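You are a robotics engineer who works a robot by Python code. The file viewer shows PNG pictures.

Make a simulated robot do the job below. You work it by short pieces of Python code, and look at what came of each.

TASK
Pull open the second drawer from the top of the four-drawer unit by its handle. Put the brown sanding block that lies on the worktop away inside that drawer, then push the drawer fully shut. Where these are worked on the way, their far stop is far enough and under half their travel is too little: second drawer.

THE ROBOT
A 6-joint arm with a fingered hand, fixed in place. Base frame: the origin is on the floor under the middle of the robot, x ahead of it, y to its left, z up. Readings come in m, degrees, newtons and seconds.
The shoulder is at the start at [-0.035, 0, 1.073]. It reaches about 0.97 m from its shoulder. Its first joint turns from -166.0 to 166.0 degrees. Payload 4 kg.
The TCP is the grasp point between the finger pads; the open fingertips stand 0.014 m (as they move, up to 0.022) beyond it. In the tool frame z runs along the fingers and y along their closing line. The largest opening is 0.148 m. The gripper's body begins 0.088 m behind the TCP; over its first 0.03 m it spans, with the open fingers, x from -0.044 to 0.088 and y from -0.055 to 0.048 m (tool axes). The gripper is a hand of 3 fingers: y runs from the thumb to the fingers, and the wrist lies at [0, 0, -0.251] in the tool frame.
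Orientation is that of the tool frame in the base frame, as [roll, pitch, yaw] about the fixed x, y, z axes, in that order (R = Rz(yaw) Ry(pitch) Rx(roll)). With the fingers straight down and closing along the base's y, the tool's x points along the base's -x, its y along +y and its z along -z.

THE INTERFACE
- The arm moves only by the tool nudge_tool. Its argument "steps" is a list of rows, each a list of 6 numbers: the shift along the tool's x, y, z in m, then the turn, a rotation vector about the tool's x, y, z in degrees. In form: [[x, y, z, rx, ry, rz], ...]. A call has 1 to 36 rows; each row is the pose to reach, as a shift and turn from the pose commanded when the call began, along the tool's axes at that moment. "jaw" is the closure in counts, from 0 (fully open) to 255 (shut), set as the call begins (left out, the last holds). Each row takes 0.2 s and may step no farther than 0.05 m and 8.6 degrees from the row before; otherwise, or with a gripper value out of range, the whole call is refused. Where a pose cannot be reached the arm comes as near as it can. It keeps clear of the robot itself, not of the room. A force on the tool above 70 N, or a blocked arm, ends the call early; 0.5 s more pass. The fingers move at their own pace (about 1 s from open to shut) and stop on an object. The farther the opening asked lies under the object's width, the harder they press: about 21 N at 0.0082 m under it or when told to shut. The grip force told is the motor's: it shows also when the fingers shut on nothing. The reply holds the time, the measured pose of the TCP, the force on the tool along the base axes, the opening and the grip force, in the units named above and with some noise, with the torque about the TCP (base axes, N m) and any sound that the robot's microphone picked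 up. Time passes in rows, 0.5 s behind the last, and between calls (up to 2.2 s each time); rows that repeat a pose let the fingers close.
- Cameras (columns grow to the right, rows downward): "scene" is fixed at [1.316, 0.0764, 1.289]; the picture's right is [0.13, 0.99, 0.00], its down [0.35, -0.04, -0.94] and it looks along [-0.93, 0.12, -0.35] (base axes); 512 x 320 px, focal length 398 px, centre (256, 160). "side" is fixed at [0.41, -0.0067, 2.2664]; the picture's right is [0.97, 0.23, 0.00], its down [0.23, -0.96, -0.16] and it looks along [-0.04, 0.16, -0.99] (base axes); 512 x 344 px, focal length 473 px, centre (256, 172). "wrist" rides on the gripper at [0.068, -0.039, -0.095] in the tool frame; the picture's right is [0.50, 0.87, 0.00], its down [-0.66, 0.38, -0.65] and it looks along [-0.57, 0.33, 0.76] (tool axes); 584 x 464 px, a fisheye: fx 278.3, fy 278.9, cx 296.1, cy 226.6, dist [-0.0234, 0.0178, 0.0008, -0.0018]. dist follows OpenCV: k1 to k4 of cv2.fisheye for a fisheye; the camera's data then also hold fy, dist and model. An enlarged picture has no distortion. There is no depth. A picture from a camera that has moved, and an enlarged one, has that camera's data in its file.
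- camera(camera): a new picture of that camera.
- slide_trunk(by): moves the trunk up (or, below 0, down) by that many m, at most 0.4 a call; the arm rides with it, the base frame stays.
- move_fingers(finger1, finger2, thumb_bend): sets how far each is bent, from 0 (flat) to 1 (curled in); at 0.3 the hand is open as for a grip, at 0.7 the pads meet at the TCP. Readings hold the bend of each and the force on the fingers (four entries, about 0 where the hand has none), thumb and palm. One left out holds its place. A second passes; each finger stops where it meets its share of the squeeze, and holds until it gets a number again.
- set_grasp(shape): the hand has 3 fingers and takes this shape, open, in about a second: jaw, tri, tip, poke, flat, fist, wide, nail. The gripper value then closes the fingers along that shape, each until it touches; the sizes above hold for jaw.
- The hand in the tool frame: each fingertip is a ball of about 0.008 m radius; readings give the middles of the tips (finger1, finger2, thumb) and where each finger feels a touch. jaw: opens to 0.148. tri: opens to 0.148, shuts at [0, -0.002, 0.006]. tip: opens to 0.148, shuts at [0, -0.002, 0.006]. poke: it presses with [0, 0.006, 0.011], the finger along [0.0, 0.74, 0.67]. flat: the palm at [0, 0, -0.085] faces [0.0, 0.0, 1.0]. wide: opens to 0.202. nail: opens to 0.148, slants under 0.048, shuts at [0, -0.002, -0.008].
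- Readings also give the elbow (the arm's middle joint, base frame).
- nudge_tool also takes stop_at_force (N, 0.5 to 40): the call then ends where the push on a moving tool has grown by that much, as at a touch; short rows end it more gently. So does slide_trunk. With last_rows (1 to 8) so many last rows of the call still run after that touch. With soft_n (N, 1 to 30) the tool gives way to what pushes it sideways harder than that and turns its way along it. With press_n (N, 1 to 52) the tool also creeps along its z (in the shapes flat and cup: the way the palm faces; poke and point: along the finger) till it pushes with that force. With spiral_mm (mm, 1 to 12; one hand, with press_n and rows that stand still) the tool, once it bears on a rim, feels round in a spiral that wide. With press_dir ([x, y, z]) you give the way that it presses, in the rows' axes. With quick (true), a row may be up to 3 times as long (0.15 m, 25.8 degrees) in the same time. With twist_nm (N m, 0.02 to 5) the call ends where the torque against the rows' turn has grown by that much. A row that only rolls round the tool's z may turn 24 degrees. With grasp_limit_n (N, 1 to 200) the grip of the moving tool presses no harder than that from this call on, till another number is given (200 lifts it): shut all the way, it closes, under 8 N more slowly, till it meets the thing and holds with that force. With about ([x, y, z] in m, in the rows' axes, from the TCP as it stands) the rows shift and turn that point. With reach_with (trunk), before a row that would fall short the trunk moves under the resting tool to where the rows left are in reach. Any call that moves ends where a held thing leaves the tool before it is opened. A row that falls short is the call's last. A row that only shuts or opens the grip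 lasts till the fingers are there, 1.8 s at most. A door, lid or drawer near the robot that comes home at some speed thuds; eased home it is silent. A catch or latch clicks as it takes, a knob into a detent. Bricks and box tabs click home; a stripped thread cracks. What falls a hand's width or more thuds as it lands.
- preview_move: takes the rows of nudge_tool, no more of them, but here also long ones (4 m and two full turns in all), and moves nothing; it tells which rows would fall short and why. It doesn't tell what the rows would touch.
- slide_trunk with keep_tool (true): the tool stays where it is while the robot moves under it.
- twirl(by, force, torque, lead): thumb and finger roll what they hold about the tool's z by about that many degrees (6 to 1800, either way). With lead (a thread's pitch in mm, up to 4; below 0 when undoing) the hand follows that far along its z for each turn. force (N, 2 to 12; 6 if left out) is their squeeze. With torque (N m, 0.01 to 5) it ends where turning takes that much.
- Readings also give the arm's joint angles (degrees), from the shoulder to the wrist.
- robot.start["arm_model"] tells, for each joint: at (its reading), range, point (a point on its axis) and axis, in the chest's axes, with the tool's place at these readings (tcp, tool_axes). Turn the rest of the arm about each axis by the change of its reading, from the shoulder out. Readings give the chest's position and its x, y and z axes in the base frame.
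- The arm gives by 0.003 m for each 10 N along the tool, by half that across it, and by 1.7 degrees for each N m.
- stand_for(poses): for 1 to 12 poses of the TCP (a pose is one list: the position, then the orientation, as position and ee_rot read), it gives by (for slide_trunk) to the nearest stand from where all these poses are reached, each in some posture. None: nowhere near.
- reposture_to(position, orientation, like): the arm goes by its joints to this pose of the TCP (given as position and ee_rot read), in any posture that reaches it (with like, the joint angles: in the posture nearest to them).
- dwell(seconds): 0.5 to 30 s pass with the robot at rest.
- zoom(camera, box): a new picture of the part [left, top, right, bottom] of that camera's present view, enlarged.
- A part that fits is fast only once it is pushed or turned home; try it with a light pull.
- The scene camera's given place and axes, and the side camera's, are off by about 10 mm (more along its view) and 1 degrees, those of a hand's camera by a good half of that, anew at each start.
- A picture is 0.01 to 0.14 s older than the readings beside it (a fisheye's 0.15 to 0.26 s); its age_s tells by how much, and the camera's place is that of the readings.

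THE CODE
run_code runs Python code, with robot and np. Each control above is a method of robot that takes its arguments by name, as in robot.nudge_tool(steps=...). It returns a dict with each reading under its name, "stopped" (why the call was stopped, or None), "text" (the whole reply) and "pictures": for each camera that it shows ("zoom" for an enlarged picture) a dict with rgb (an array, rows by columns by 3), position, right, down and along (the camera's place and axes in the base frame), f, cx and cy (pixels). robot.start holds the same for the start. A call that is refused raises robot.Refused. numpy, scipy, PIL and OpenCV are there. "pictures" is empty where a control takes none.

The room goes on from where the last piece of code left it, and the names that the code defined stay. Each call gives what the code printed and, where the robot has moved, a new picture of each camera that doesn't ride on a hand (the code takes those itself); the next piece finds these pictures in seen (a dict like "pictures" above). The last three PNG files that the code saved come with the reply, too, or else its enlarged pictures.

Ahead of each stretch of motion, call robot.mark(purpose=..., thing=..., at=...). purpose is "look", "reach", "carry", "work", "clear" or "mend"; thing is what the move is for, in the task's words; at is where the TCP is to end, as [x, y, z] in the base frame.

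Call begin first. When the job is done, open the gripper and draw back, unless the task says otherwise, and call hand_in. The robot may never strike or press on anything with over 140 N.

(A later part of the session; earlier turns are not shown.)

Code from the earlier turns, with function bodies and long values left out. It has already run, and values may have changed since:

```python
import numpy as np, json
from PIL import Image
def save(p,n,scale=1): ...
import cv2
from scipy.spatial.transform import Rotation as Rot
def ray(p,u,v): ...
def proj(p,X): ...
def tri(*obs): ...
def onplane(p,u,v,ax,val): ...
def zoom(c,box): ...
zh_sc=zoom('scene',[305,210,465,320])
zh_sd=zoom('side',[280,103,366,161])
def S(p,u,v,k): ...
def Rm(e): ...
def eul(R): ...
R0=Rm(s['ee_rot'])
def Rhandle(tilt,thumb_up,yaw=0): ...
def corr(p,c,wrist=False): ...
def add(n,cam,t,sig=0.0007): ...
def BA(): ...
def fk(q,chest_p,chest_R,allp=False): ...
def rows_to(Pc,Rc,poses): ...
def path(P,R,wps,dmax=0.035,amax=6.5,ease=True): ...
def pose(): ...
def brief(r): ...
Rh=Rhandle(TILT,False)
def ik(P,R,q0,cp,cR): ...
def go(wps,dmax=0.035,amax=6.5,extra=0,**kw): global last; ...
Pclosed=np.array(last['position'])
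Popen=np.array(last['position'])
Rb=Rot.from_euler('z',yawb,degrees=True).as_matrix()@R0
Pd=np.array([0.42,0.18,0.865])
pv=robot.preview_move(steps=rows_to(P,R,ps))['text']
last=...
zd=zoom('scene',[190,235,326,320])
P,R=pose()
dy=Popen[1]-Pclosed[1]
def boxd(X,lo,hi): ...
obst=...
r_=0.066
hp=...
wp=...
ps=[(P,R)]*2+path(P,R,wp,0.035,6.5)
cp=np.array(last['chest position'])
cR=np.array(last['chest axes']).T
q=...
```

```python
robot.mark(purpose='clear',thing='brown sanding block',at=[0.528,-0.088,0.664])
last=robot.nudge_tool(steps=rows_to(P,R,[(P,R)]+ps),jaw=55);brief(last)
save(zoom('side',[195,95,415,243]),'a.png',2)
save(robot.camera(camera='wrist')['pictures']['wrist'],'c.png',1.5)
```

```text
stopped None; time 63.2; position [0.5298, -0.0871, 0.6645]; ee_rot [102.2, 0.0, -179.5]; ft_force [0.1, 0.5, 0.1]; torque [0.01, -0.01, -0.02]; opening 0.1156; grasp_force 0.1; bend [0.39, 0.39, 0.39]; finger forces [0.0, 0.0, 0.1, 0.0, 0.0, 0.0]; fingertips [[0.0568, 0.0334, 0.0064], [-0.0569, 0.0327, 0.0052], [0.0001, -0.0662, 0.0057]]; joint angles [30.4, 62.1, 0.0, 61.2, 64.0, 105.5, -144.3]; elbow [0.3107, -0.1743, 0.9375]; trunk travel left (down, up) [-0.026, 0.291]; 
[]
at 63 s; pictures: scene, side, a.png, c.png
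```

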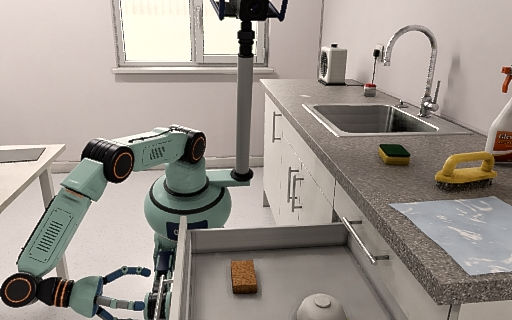

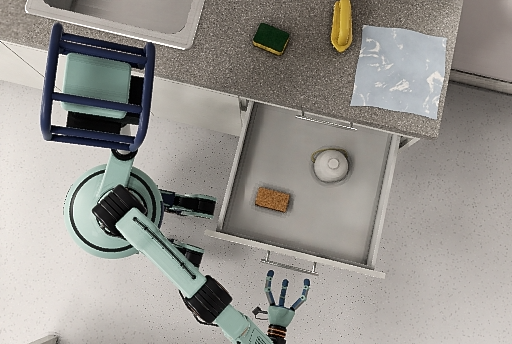

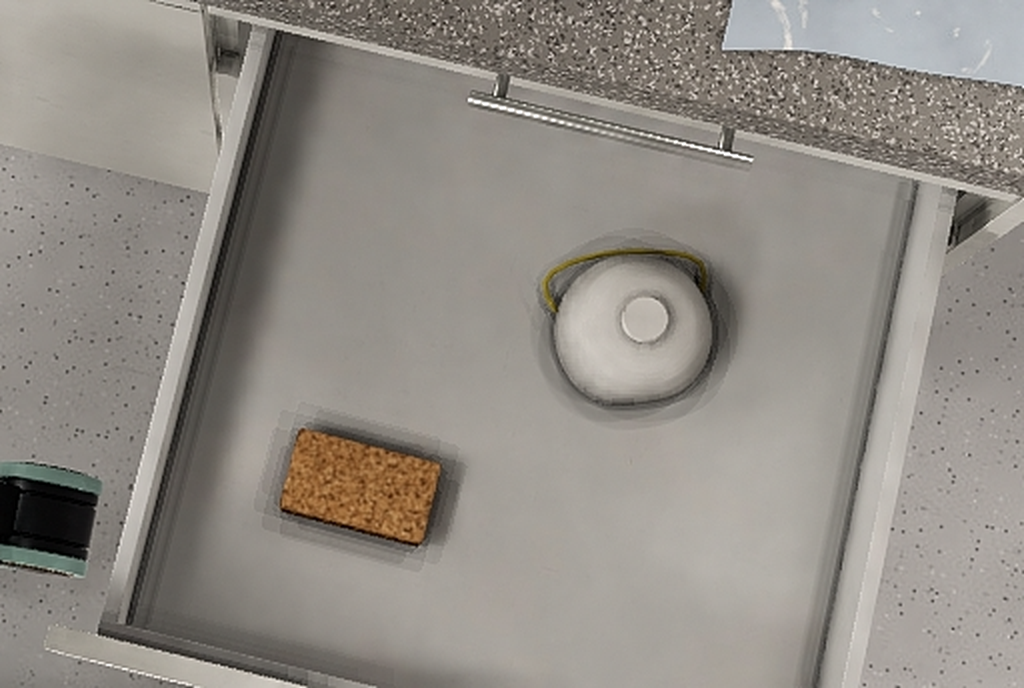

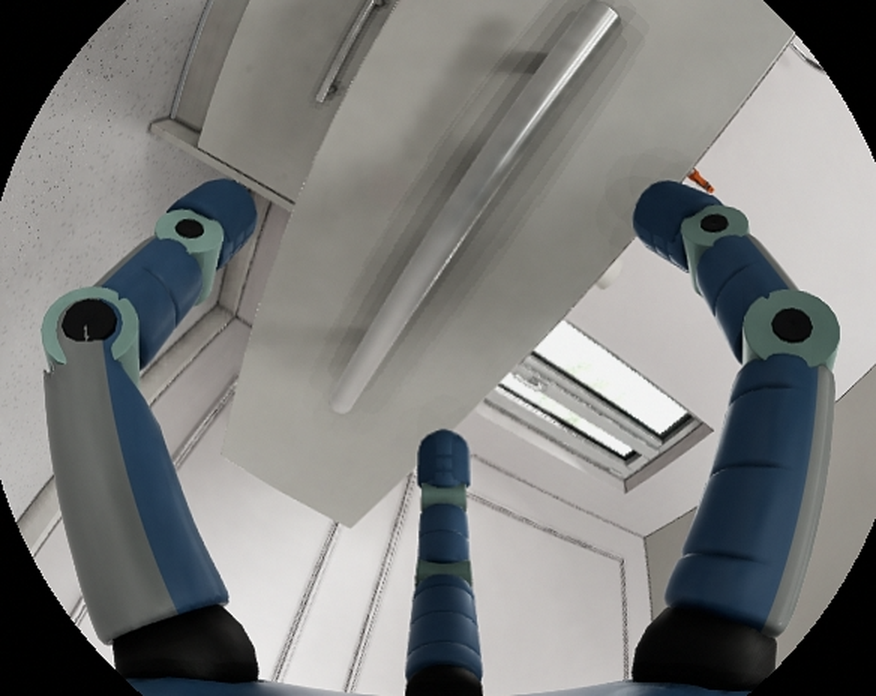

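```python
P,R=pose()
ys=[-0.078,-0.062,-0.046,-0.034,-0.025,-0.017,-0.007,0.007,0.025]+list(np.arange(0.047,0.36,0.022))+[0.375,0.391,0.404,0.413,0.419]
zs=np.interp(ys,[P[1],-0.046],[P[2],0.655])
ps=[(np.array([0.528,y,z]),Rh) for y,z in zip(ys,zs)];print(len(ps))
robot.mark(purpose='work',thing='second drawer',at=[0.528,0.449,0.655])
last=robot.nudge_tool(steps=rows_to(P,R,ps),jaw=130);brief(last)
if not last['stopped'] and np.linalg.norm(last['ft_force'])<15:
    P,R=pose()
    ps=[(np.array([0.528,y,0.655]),Rh) for y in np.arange(P[1]+0.004,0.463,0.004)]
    last=robot.nudge_tool(steps=rows_to(P,R,ps),stop_at_force=12);print(last['text'])
zq=zoom('side',[230,85,400,199]);save(zq,'a.png',2)
zr=zoom('scene',[305,210,465,320]);save(zr,'b.png',2)
```

```text
29
stopped None; time 69.5; position [0.5303, 0.4174, 0.6545]; ee_rot [101.8, 0.1, 179.7]; ft_force [0.3, -2.5, 0.0]; torque [0.09, -0.02, 0.0]; opening 0.0722; grasp_force 0.1; bend [0.51, 0.5, 0.5]; finger forces [2.0, 1.3, 0.1, 0.0, 0.0, 0.0]; fingertips [[0.0376, 0.022, 0.0068], [-0.0382, 0.022, 0.0053], [0.0009, -0.0439, 0.0056]]; joint angles [-16.9, 53.6, 0.0, 81.7, 96.2, 67.8, -148.8]; elbow [0.3302, 0.0965, 0.9817]; trunk travel left (down, up) [-0.026, 0.291]; 
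[]
time: 72.1
position: [0.5286, 0.4487, 0.6562]
ee_rot: [101.8, 0.1, 179.8]
ft_force: [-0.1, -3.1, 1.2]
torque: [0.05, 0.02, 0.1]
opening: 0.073
grasp_force: 0.1
shape: jaw
bend: [0.51, 0.5, 0.5]
finger forces: [2.1, 0.4, 0.0, 0.0, 0.0, 0.0]
fingertips: [[0.0376, 0.022, 0.0068], [-0.0382, 0.022, 0.0053], [0.0009, -0.0439, 0.0056]]
touch: [[0.0365, 0.026, 0.0148], [-0.0359, 0.0269, 0.0151], -]
joint angles: [-19.7, 54.6, 0.0, 79.4, 97.6, 65.8, -147.7]
elbow: [0.326, 0.1103, 0.9756]
joints allow a turn about the tool's z of: [320.0, -20.0]
trunk travel left (down, up): [-0.026, 0.291]
chest position: [-0.0442, -0.0003, 0.8783]
chest axes: [[0.9702, 0.0, -0.2422], [0.0, 1.0, 0.0001], [0.2422, -0.0001, 0.9702]]
heard: click
stopped in row 10: the force on the tool changed by as much as was asked; the commanded pose now lies on the row's line, as far along as the tool got
at 72 s; pictures: scene, side, a.png, b.png
```

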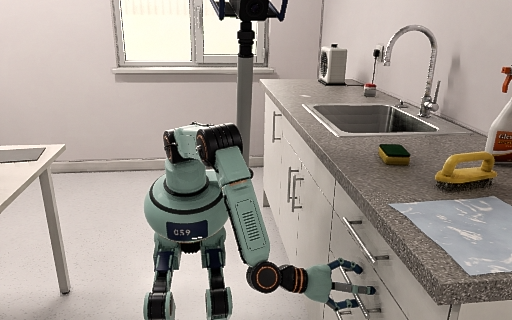

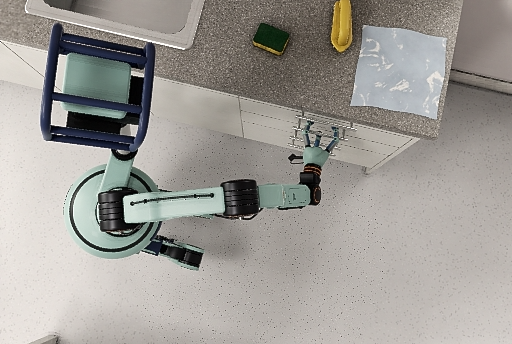

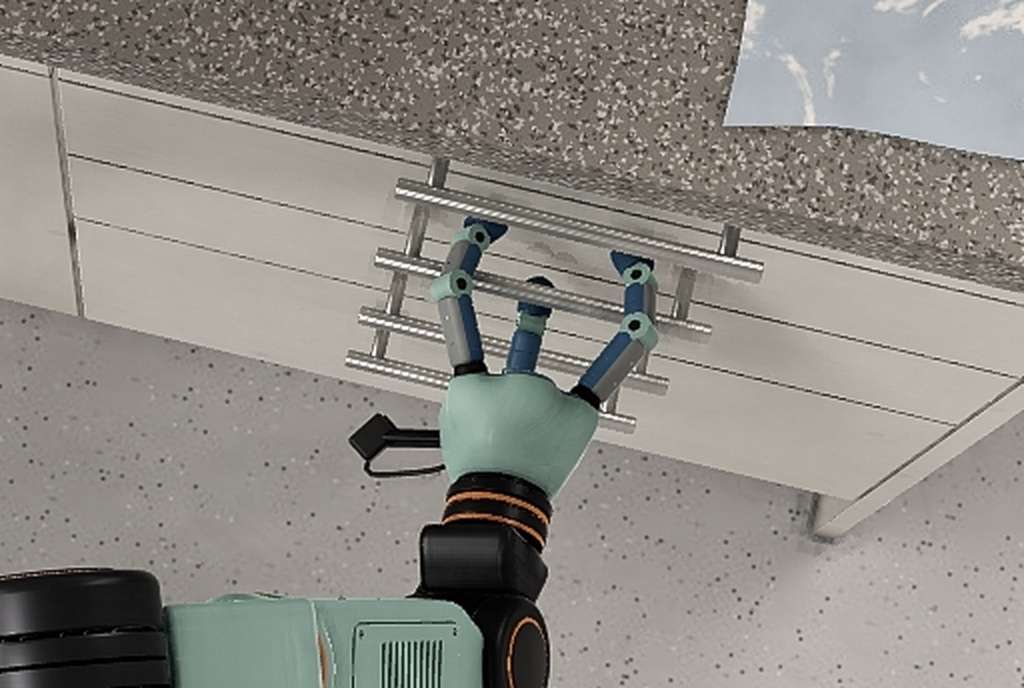

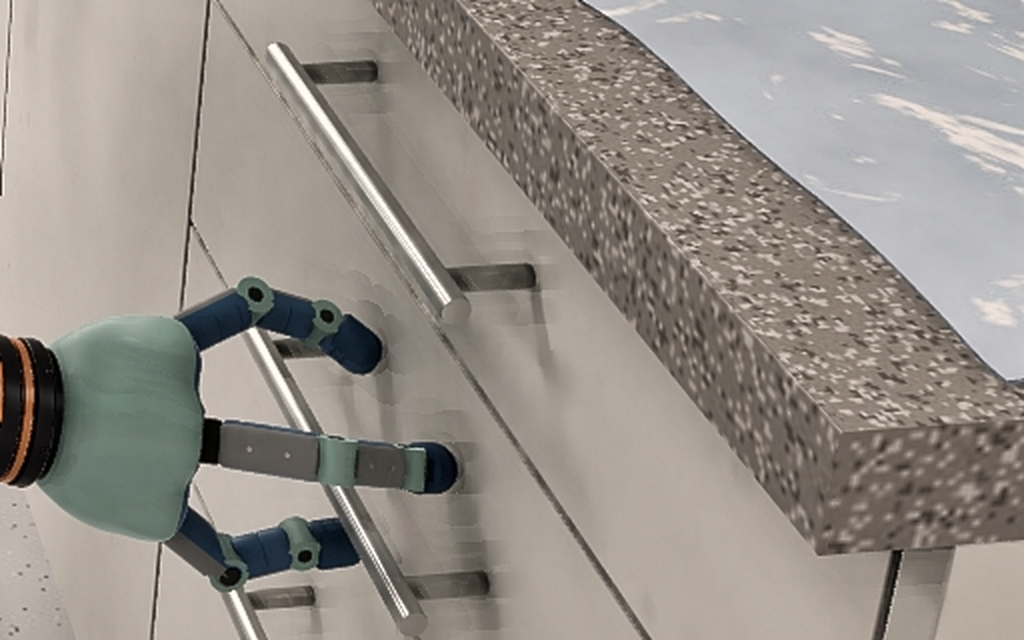

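```python
P,R=pose()
ps=[(P-d*Rh[:,2],Rh) for d in (0.015,0.04,0.07,0.10,0.13,0.155,0.172,0.18)]
robot.mark(purpose='clear',thing='second drawer',at=[float(a) for a in ps[-1][0]])
last=robot.nudge_tool(steps=rows_to(P,R,ps),jaw=0);brief(last)
e_sd=zoom('side',[280,103,366,161]);e_sc=zoom('scene',[305,210,465,320])
for n,a,b,box in (('side',zh_sd,e_sd,(60,125,420,240)),('scene',zh_sc,e_sc,(150,240,260,320))):
    g=lambda p:cv2.cvtColor(np.ascontiguousarray(p['rgb']).astype(np.uint8),cv2.COLOR_RGB2GRAY)[box[1]:box[3],box[0]:box[2]].astype(np.float32)
    print(n,'handle shift px',cv2.phaseCorrelate(g(a),g(b)))
Image.fromarray(np.vstack([np.hstack([zh_sd['rgb'],e_sd['rgb']]),np.hstack([zh_sc['rgb'],e_sc['rgb']])]).astype(np.uint8)).save('a.png')
```

```text
stopped None; time 74.1; position [0.5298, 0.2725, 0.694]; ee_rot [102.4, 0.0, -179.6]; ft_force [-0.3, 0.0, 0.3]; torque [0.03, -0.02, -0.01]; opening 0.1479; grasp_force 0.0; bend [0.3, 0.3, 0.3]; finger forces [0.0, 0.0, 0.1, 0.0, 0.1, 0.0]; fingertips [[0.0715, 0.0411, 0.0057], [-0.071, 0.0411, 0.0058], [-0.0003, -0.0821, 0.0054]]; joint angles [-2.8, 45.4, 0.0, 90.7, 85.5, 77.5, -149.3]; elbow [0.3245, 0.0142, 1.028]; trunk travel left (down, up) [-0.026, 0.291]; 
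[]
side handle shift px ((-0.025287211372585716, -0.021033357592720847), 0.9600056721104516)
scene handle shift px ((0.0026090207442521773, -0.06593207577353155), 0.9663320298989614)
at 74 s; pictures: scene, side, a.png
```

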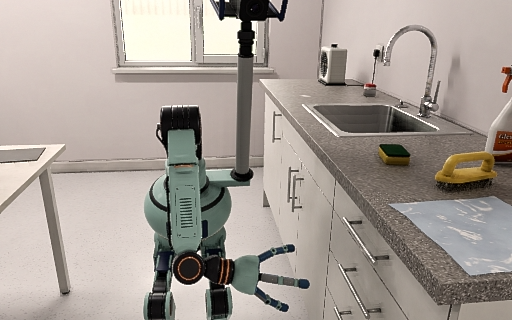

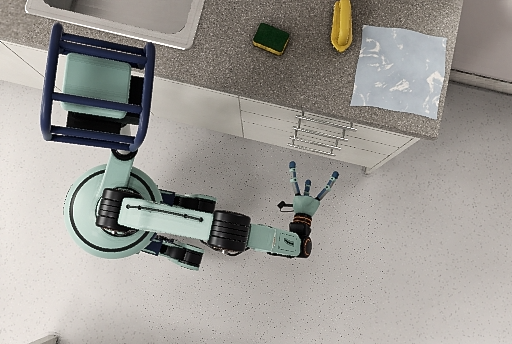

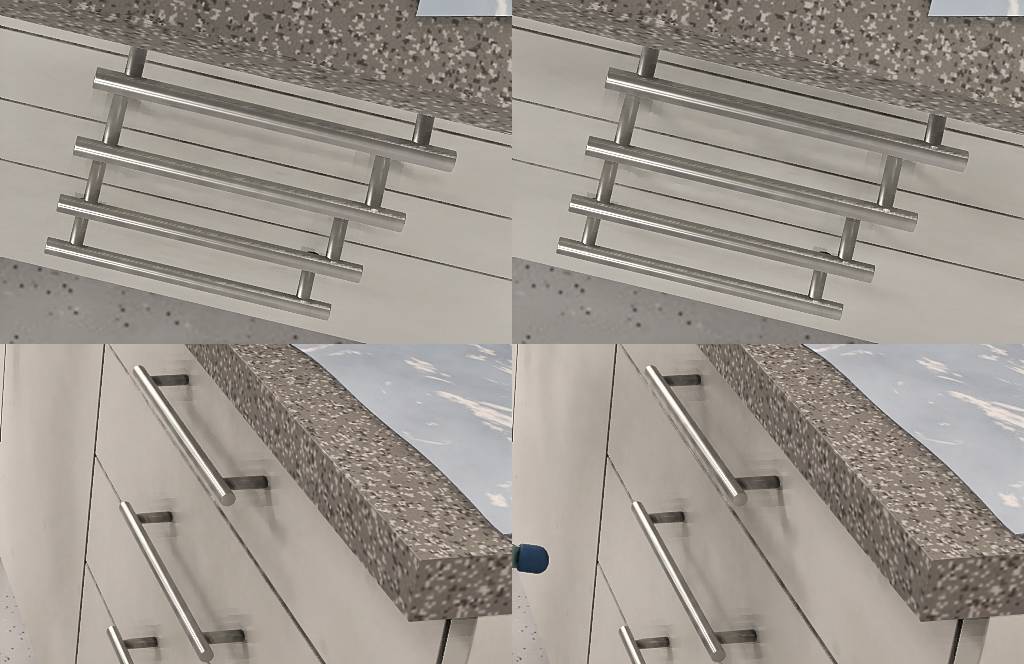

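Request:
hand_in()

```text
Handed in.
```

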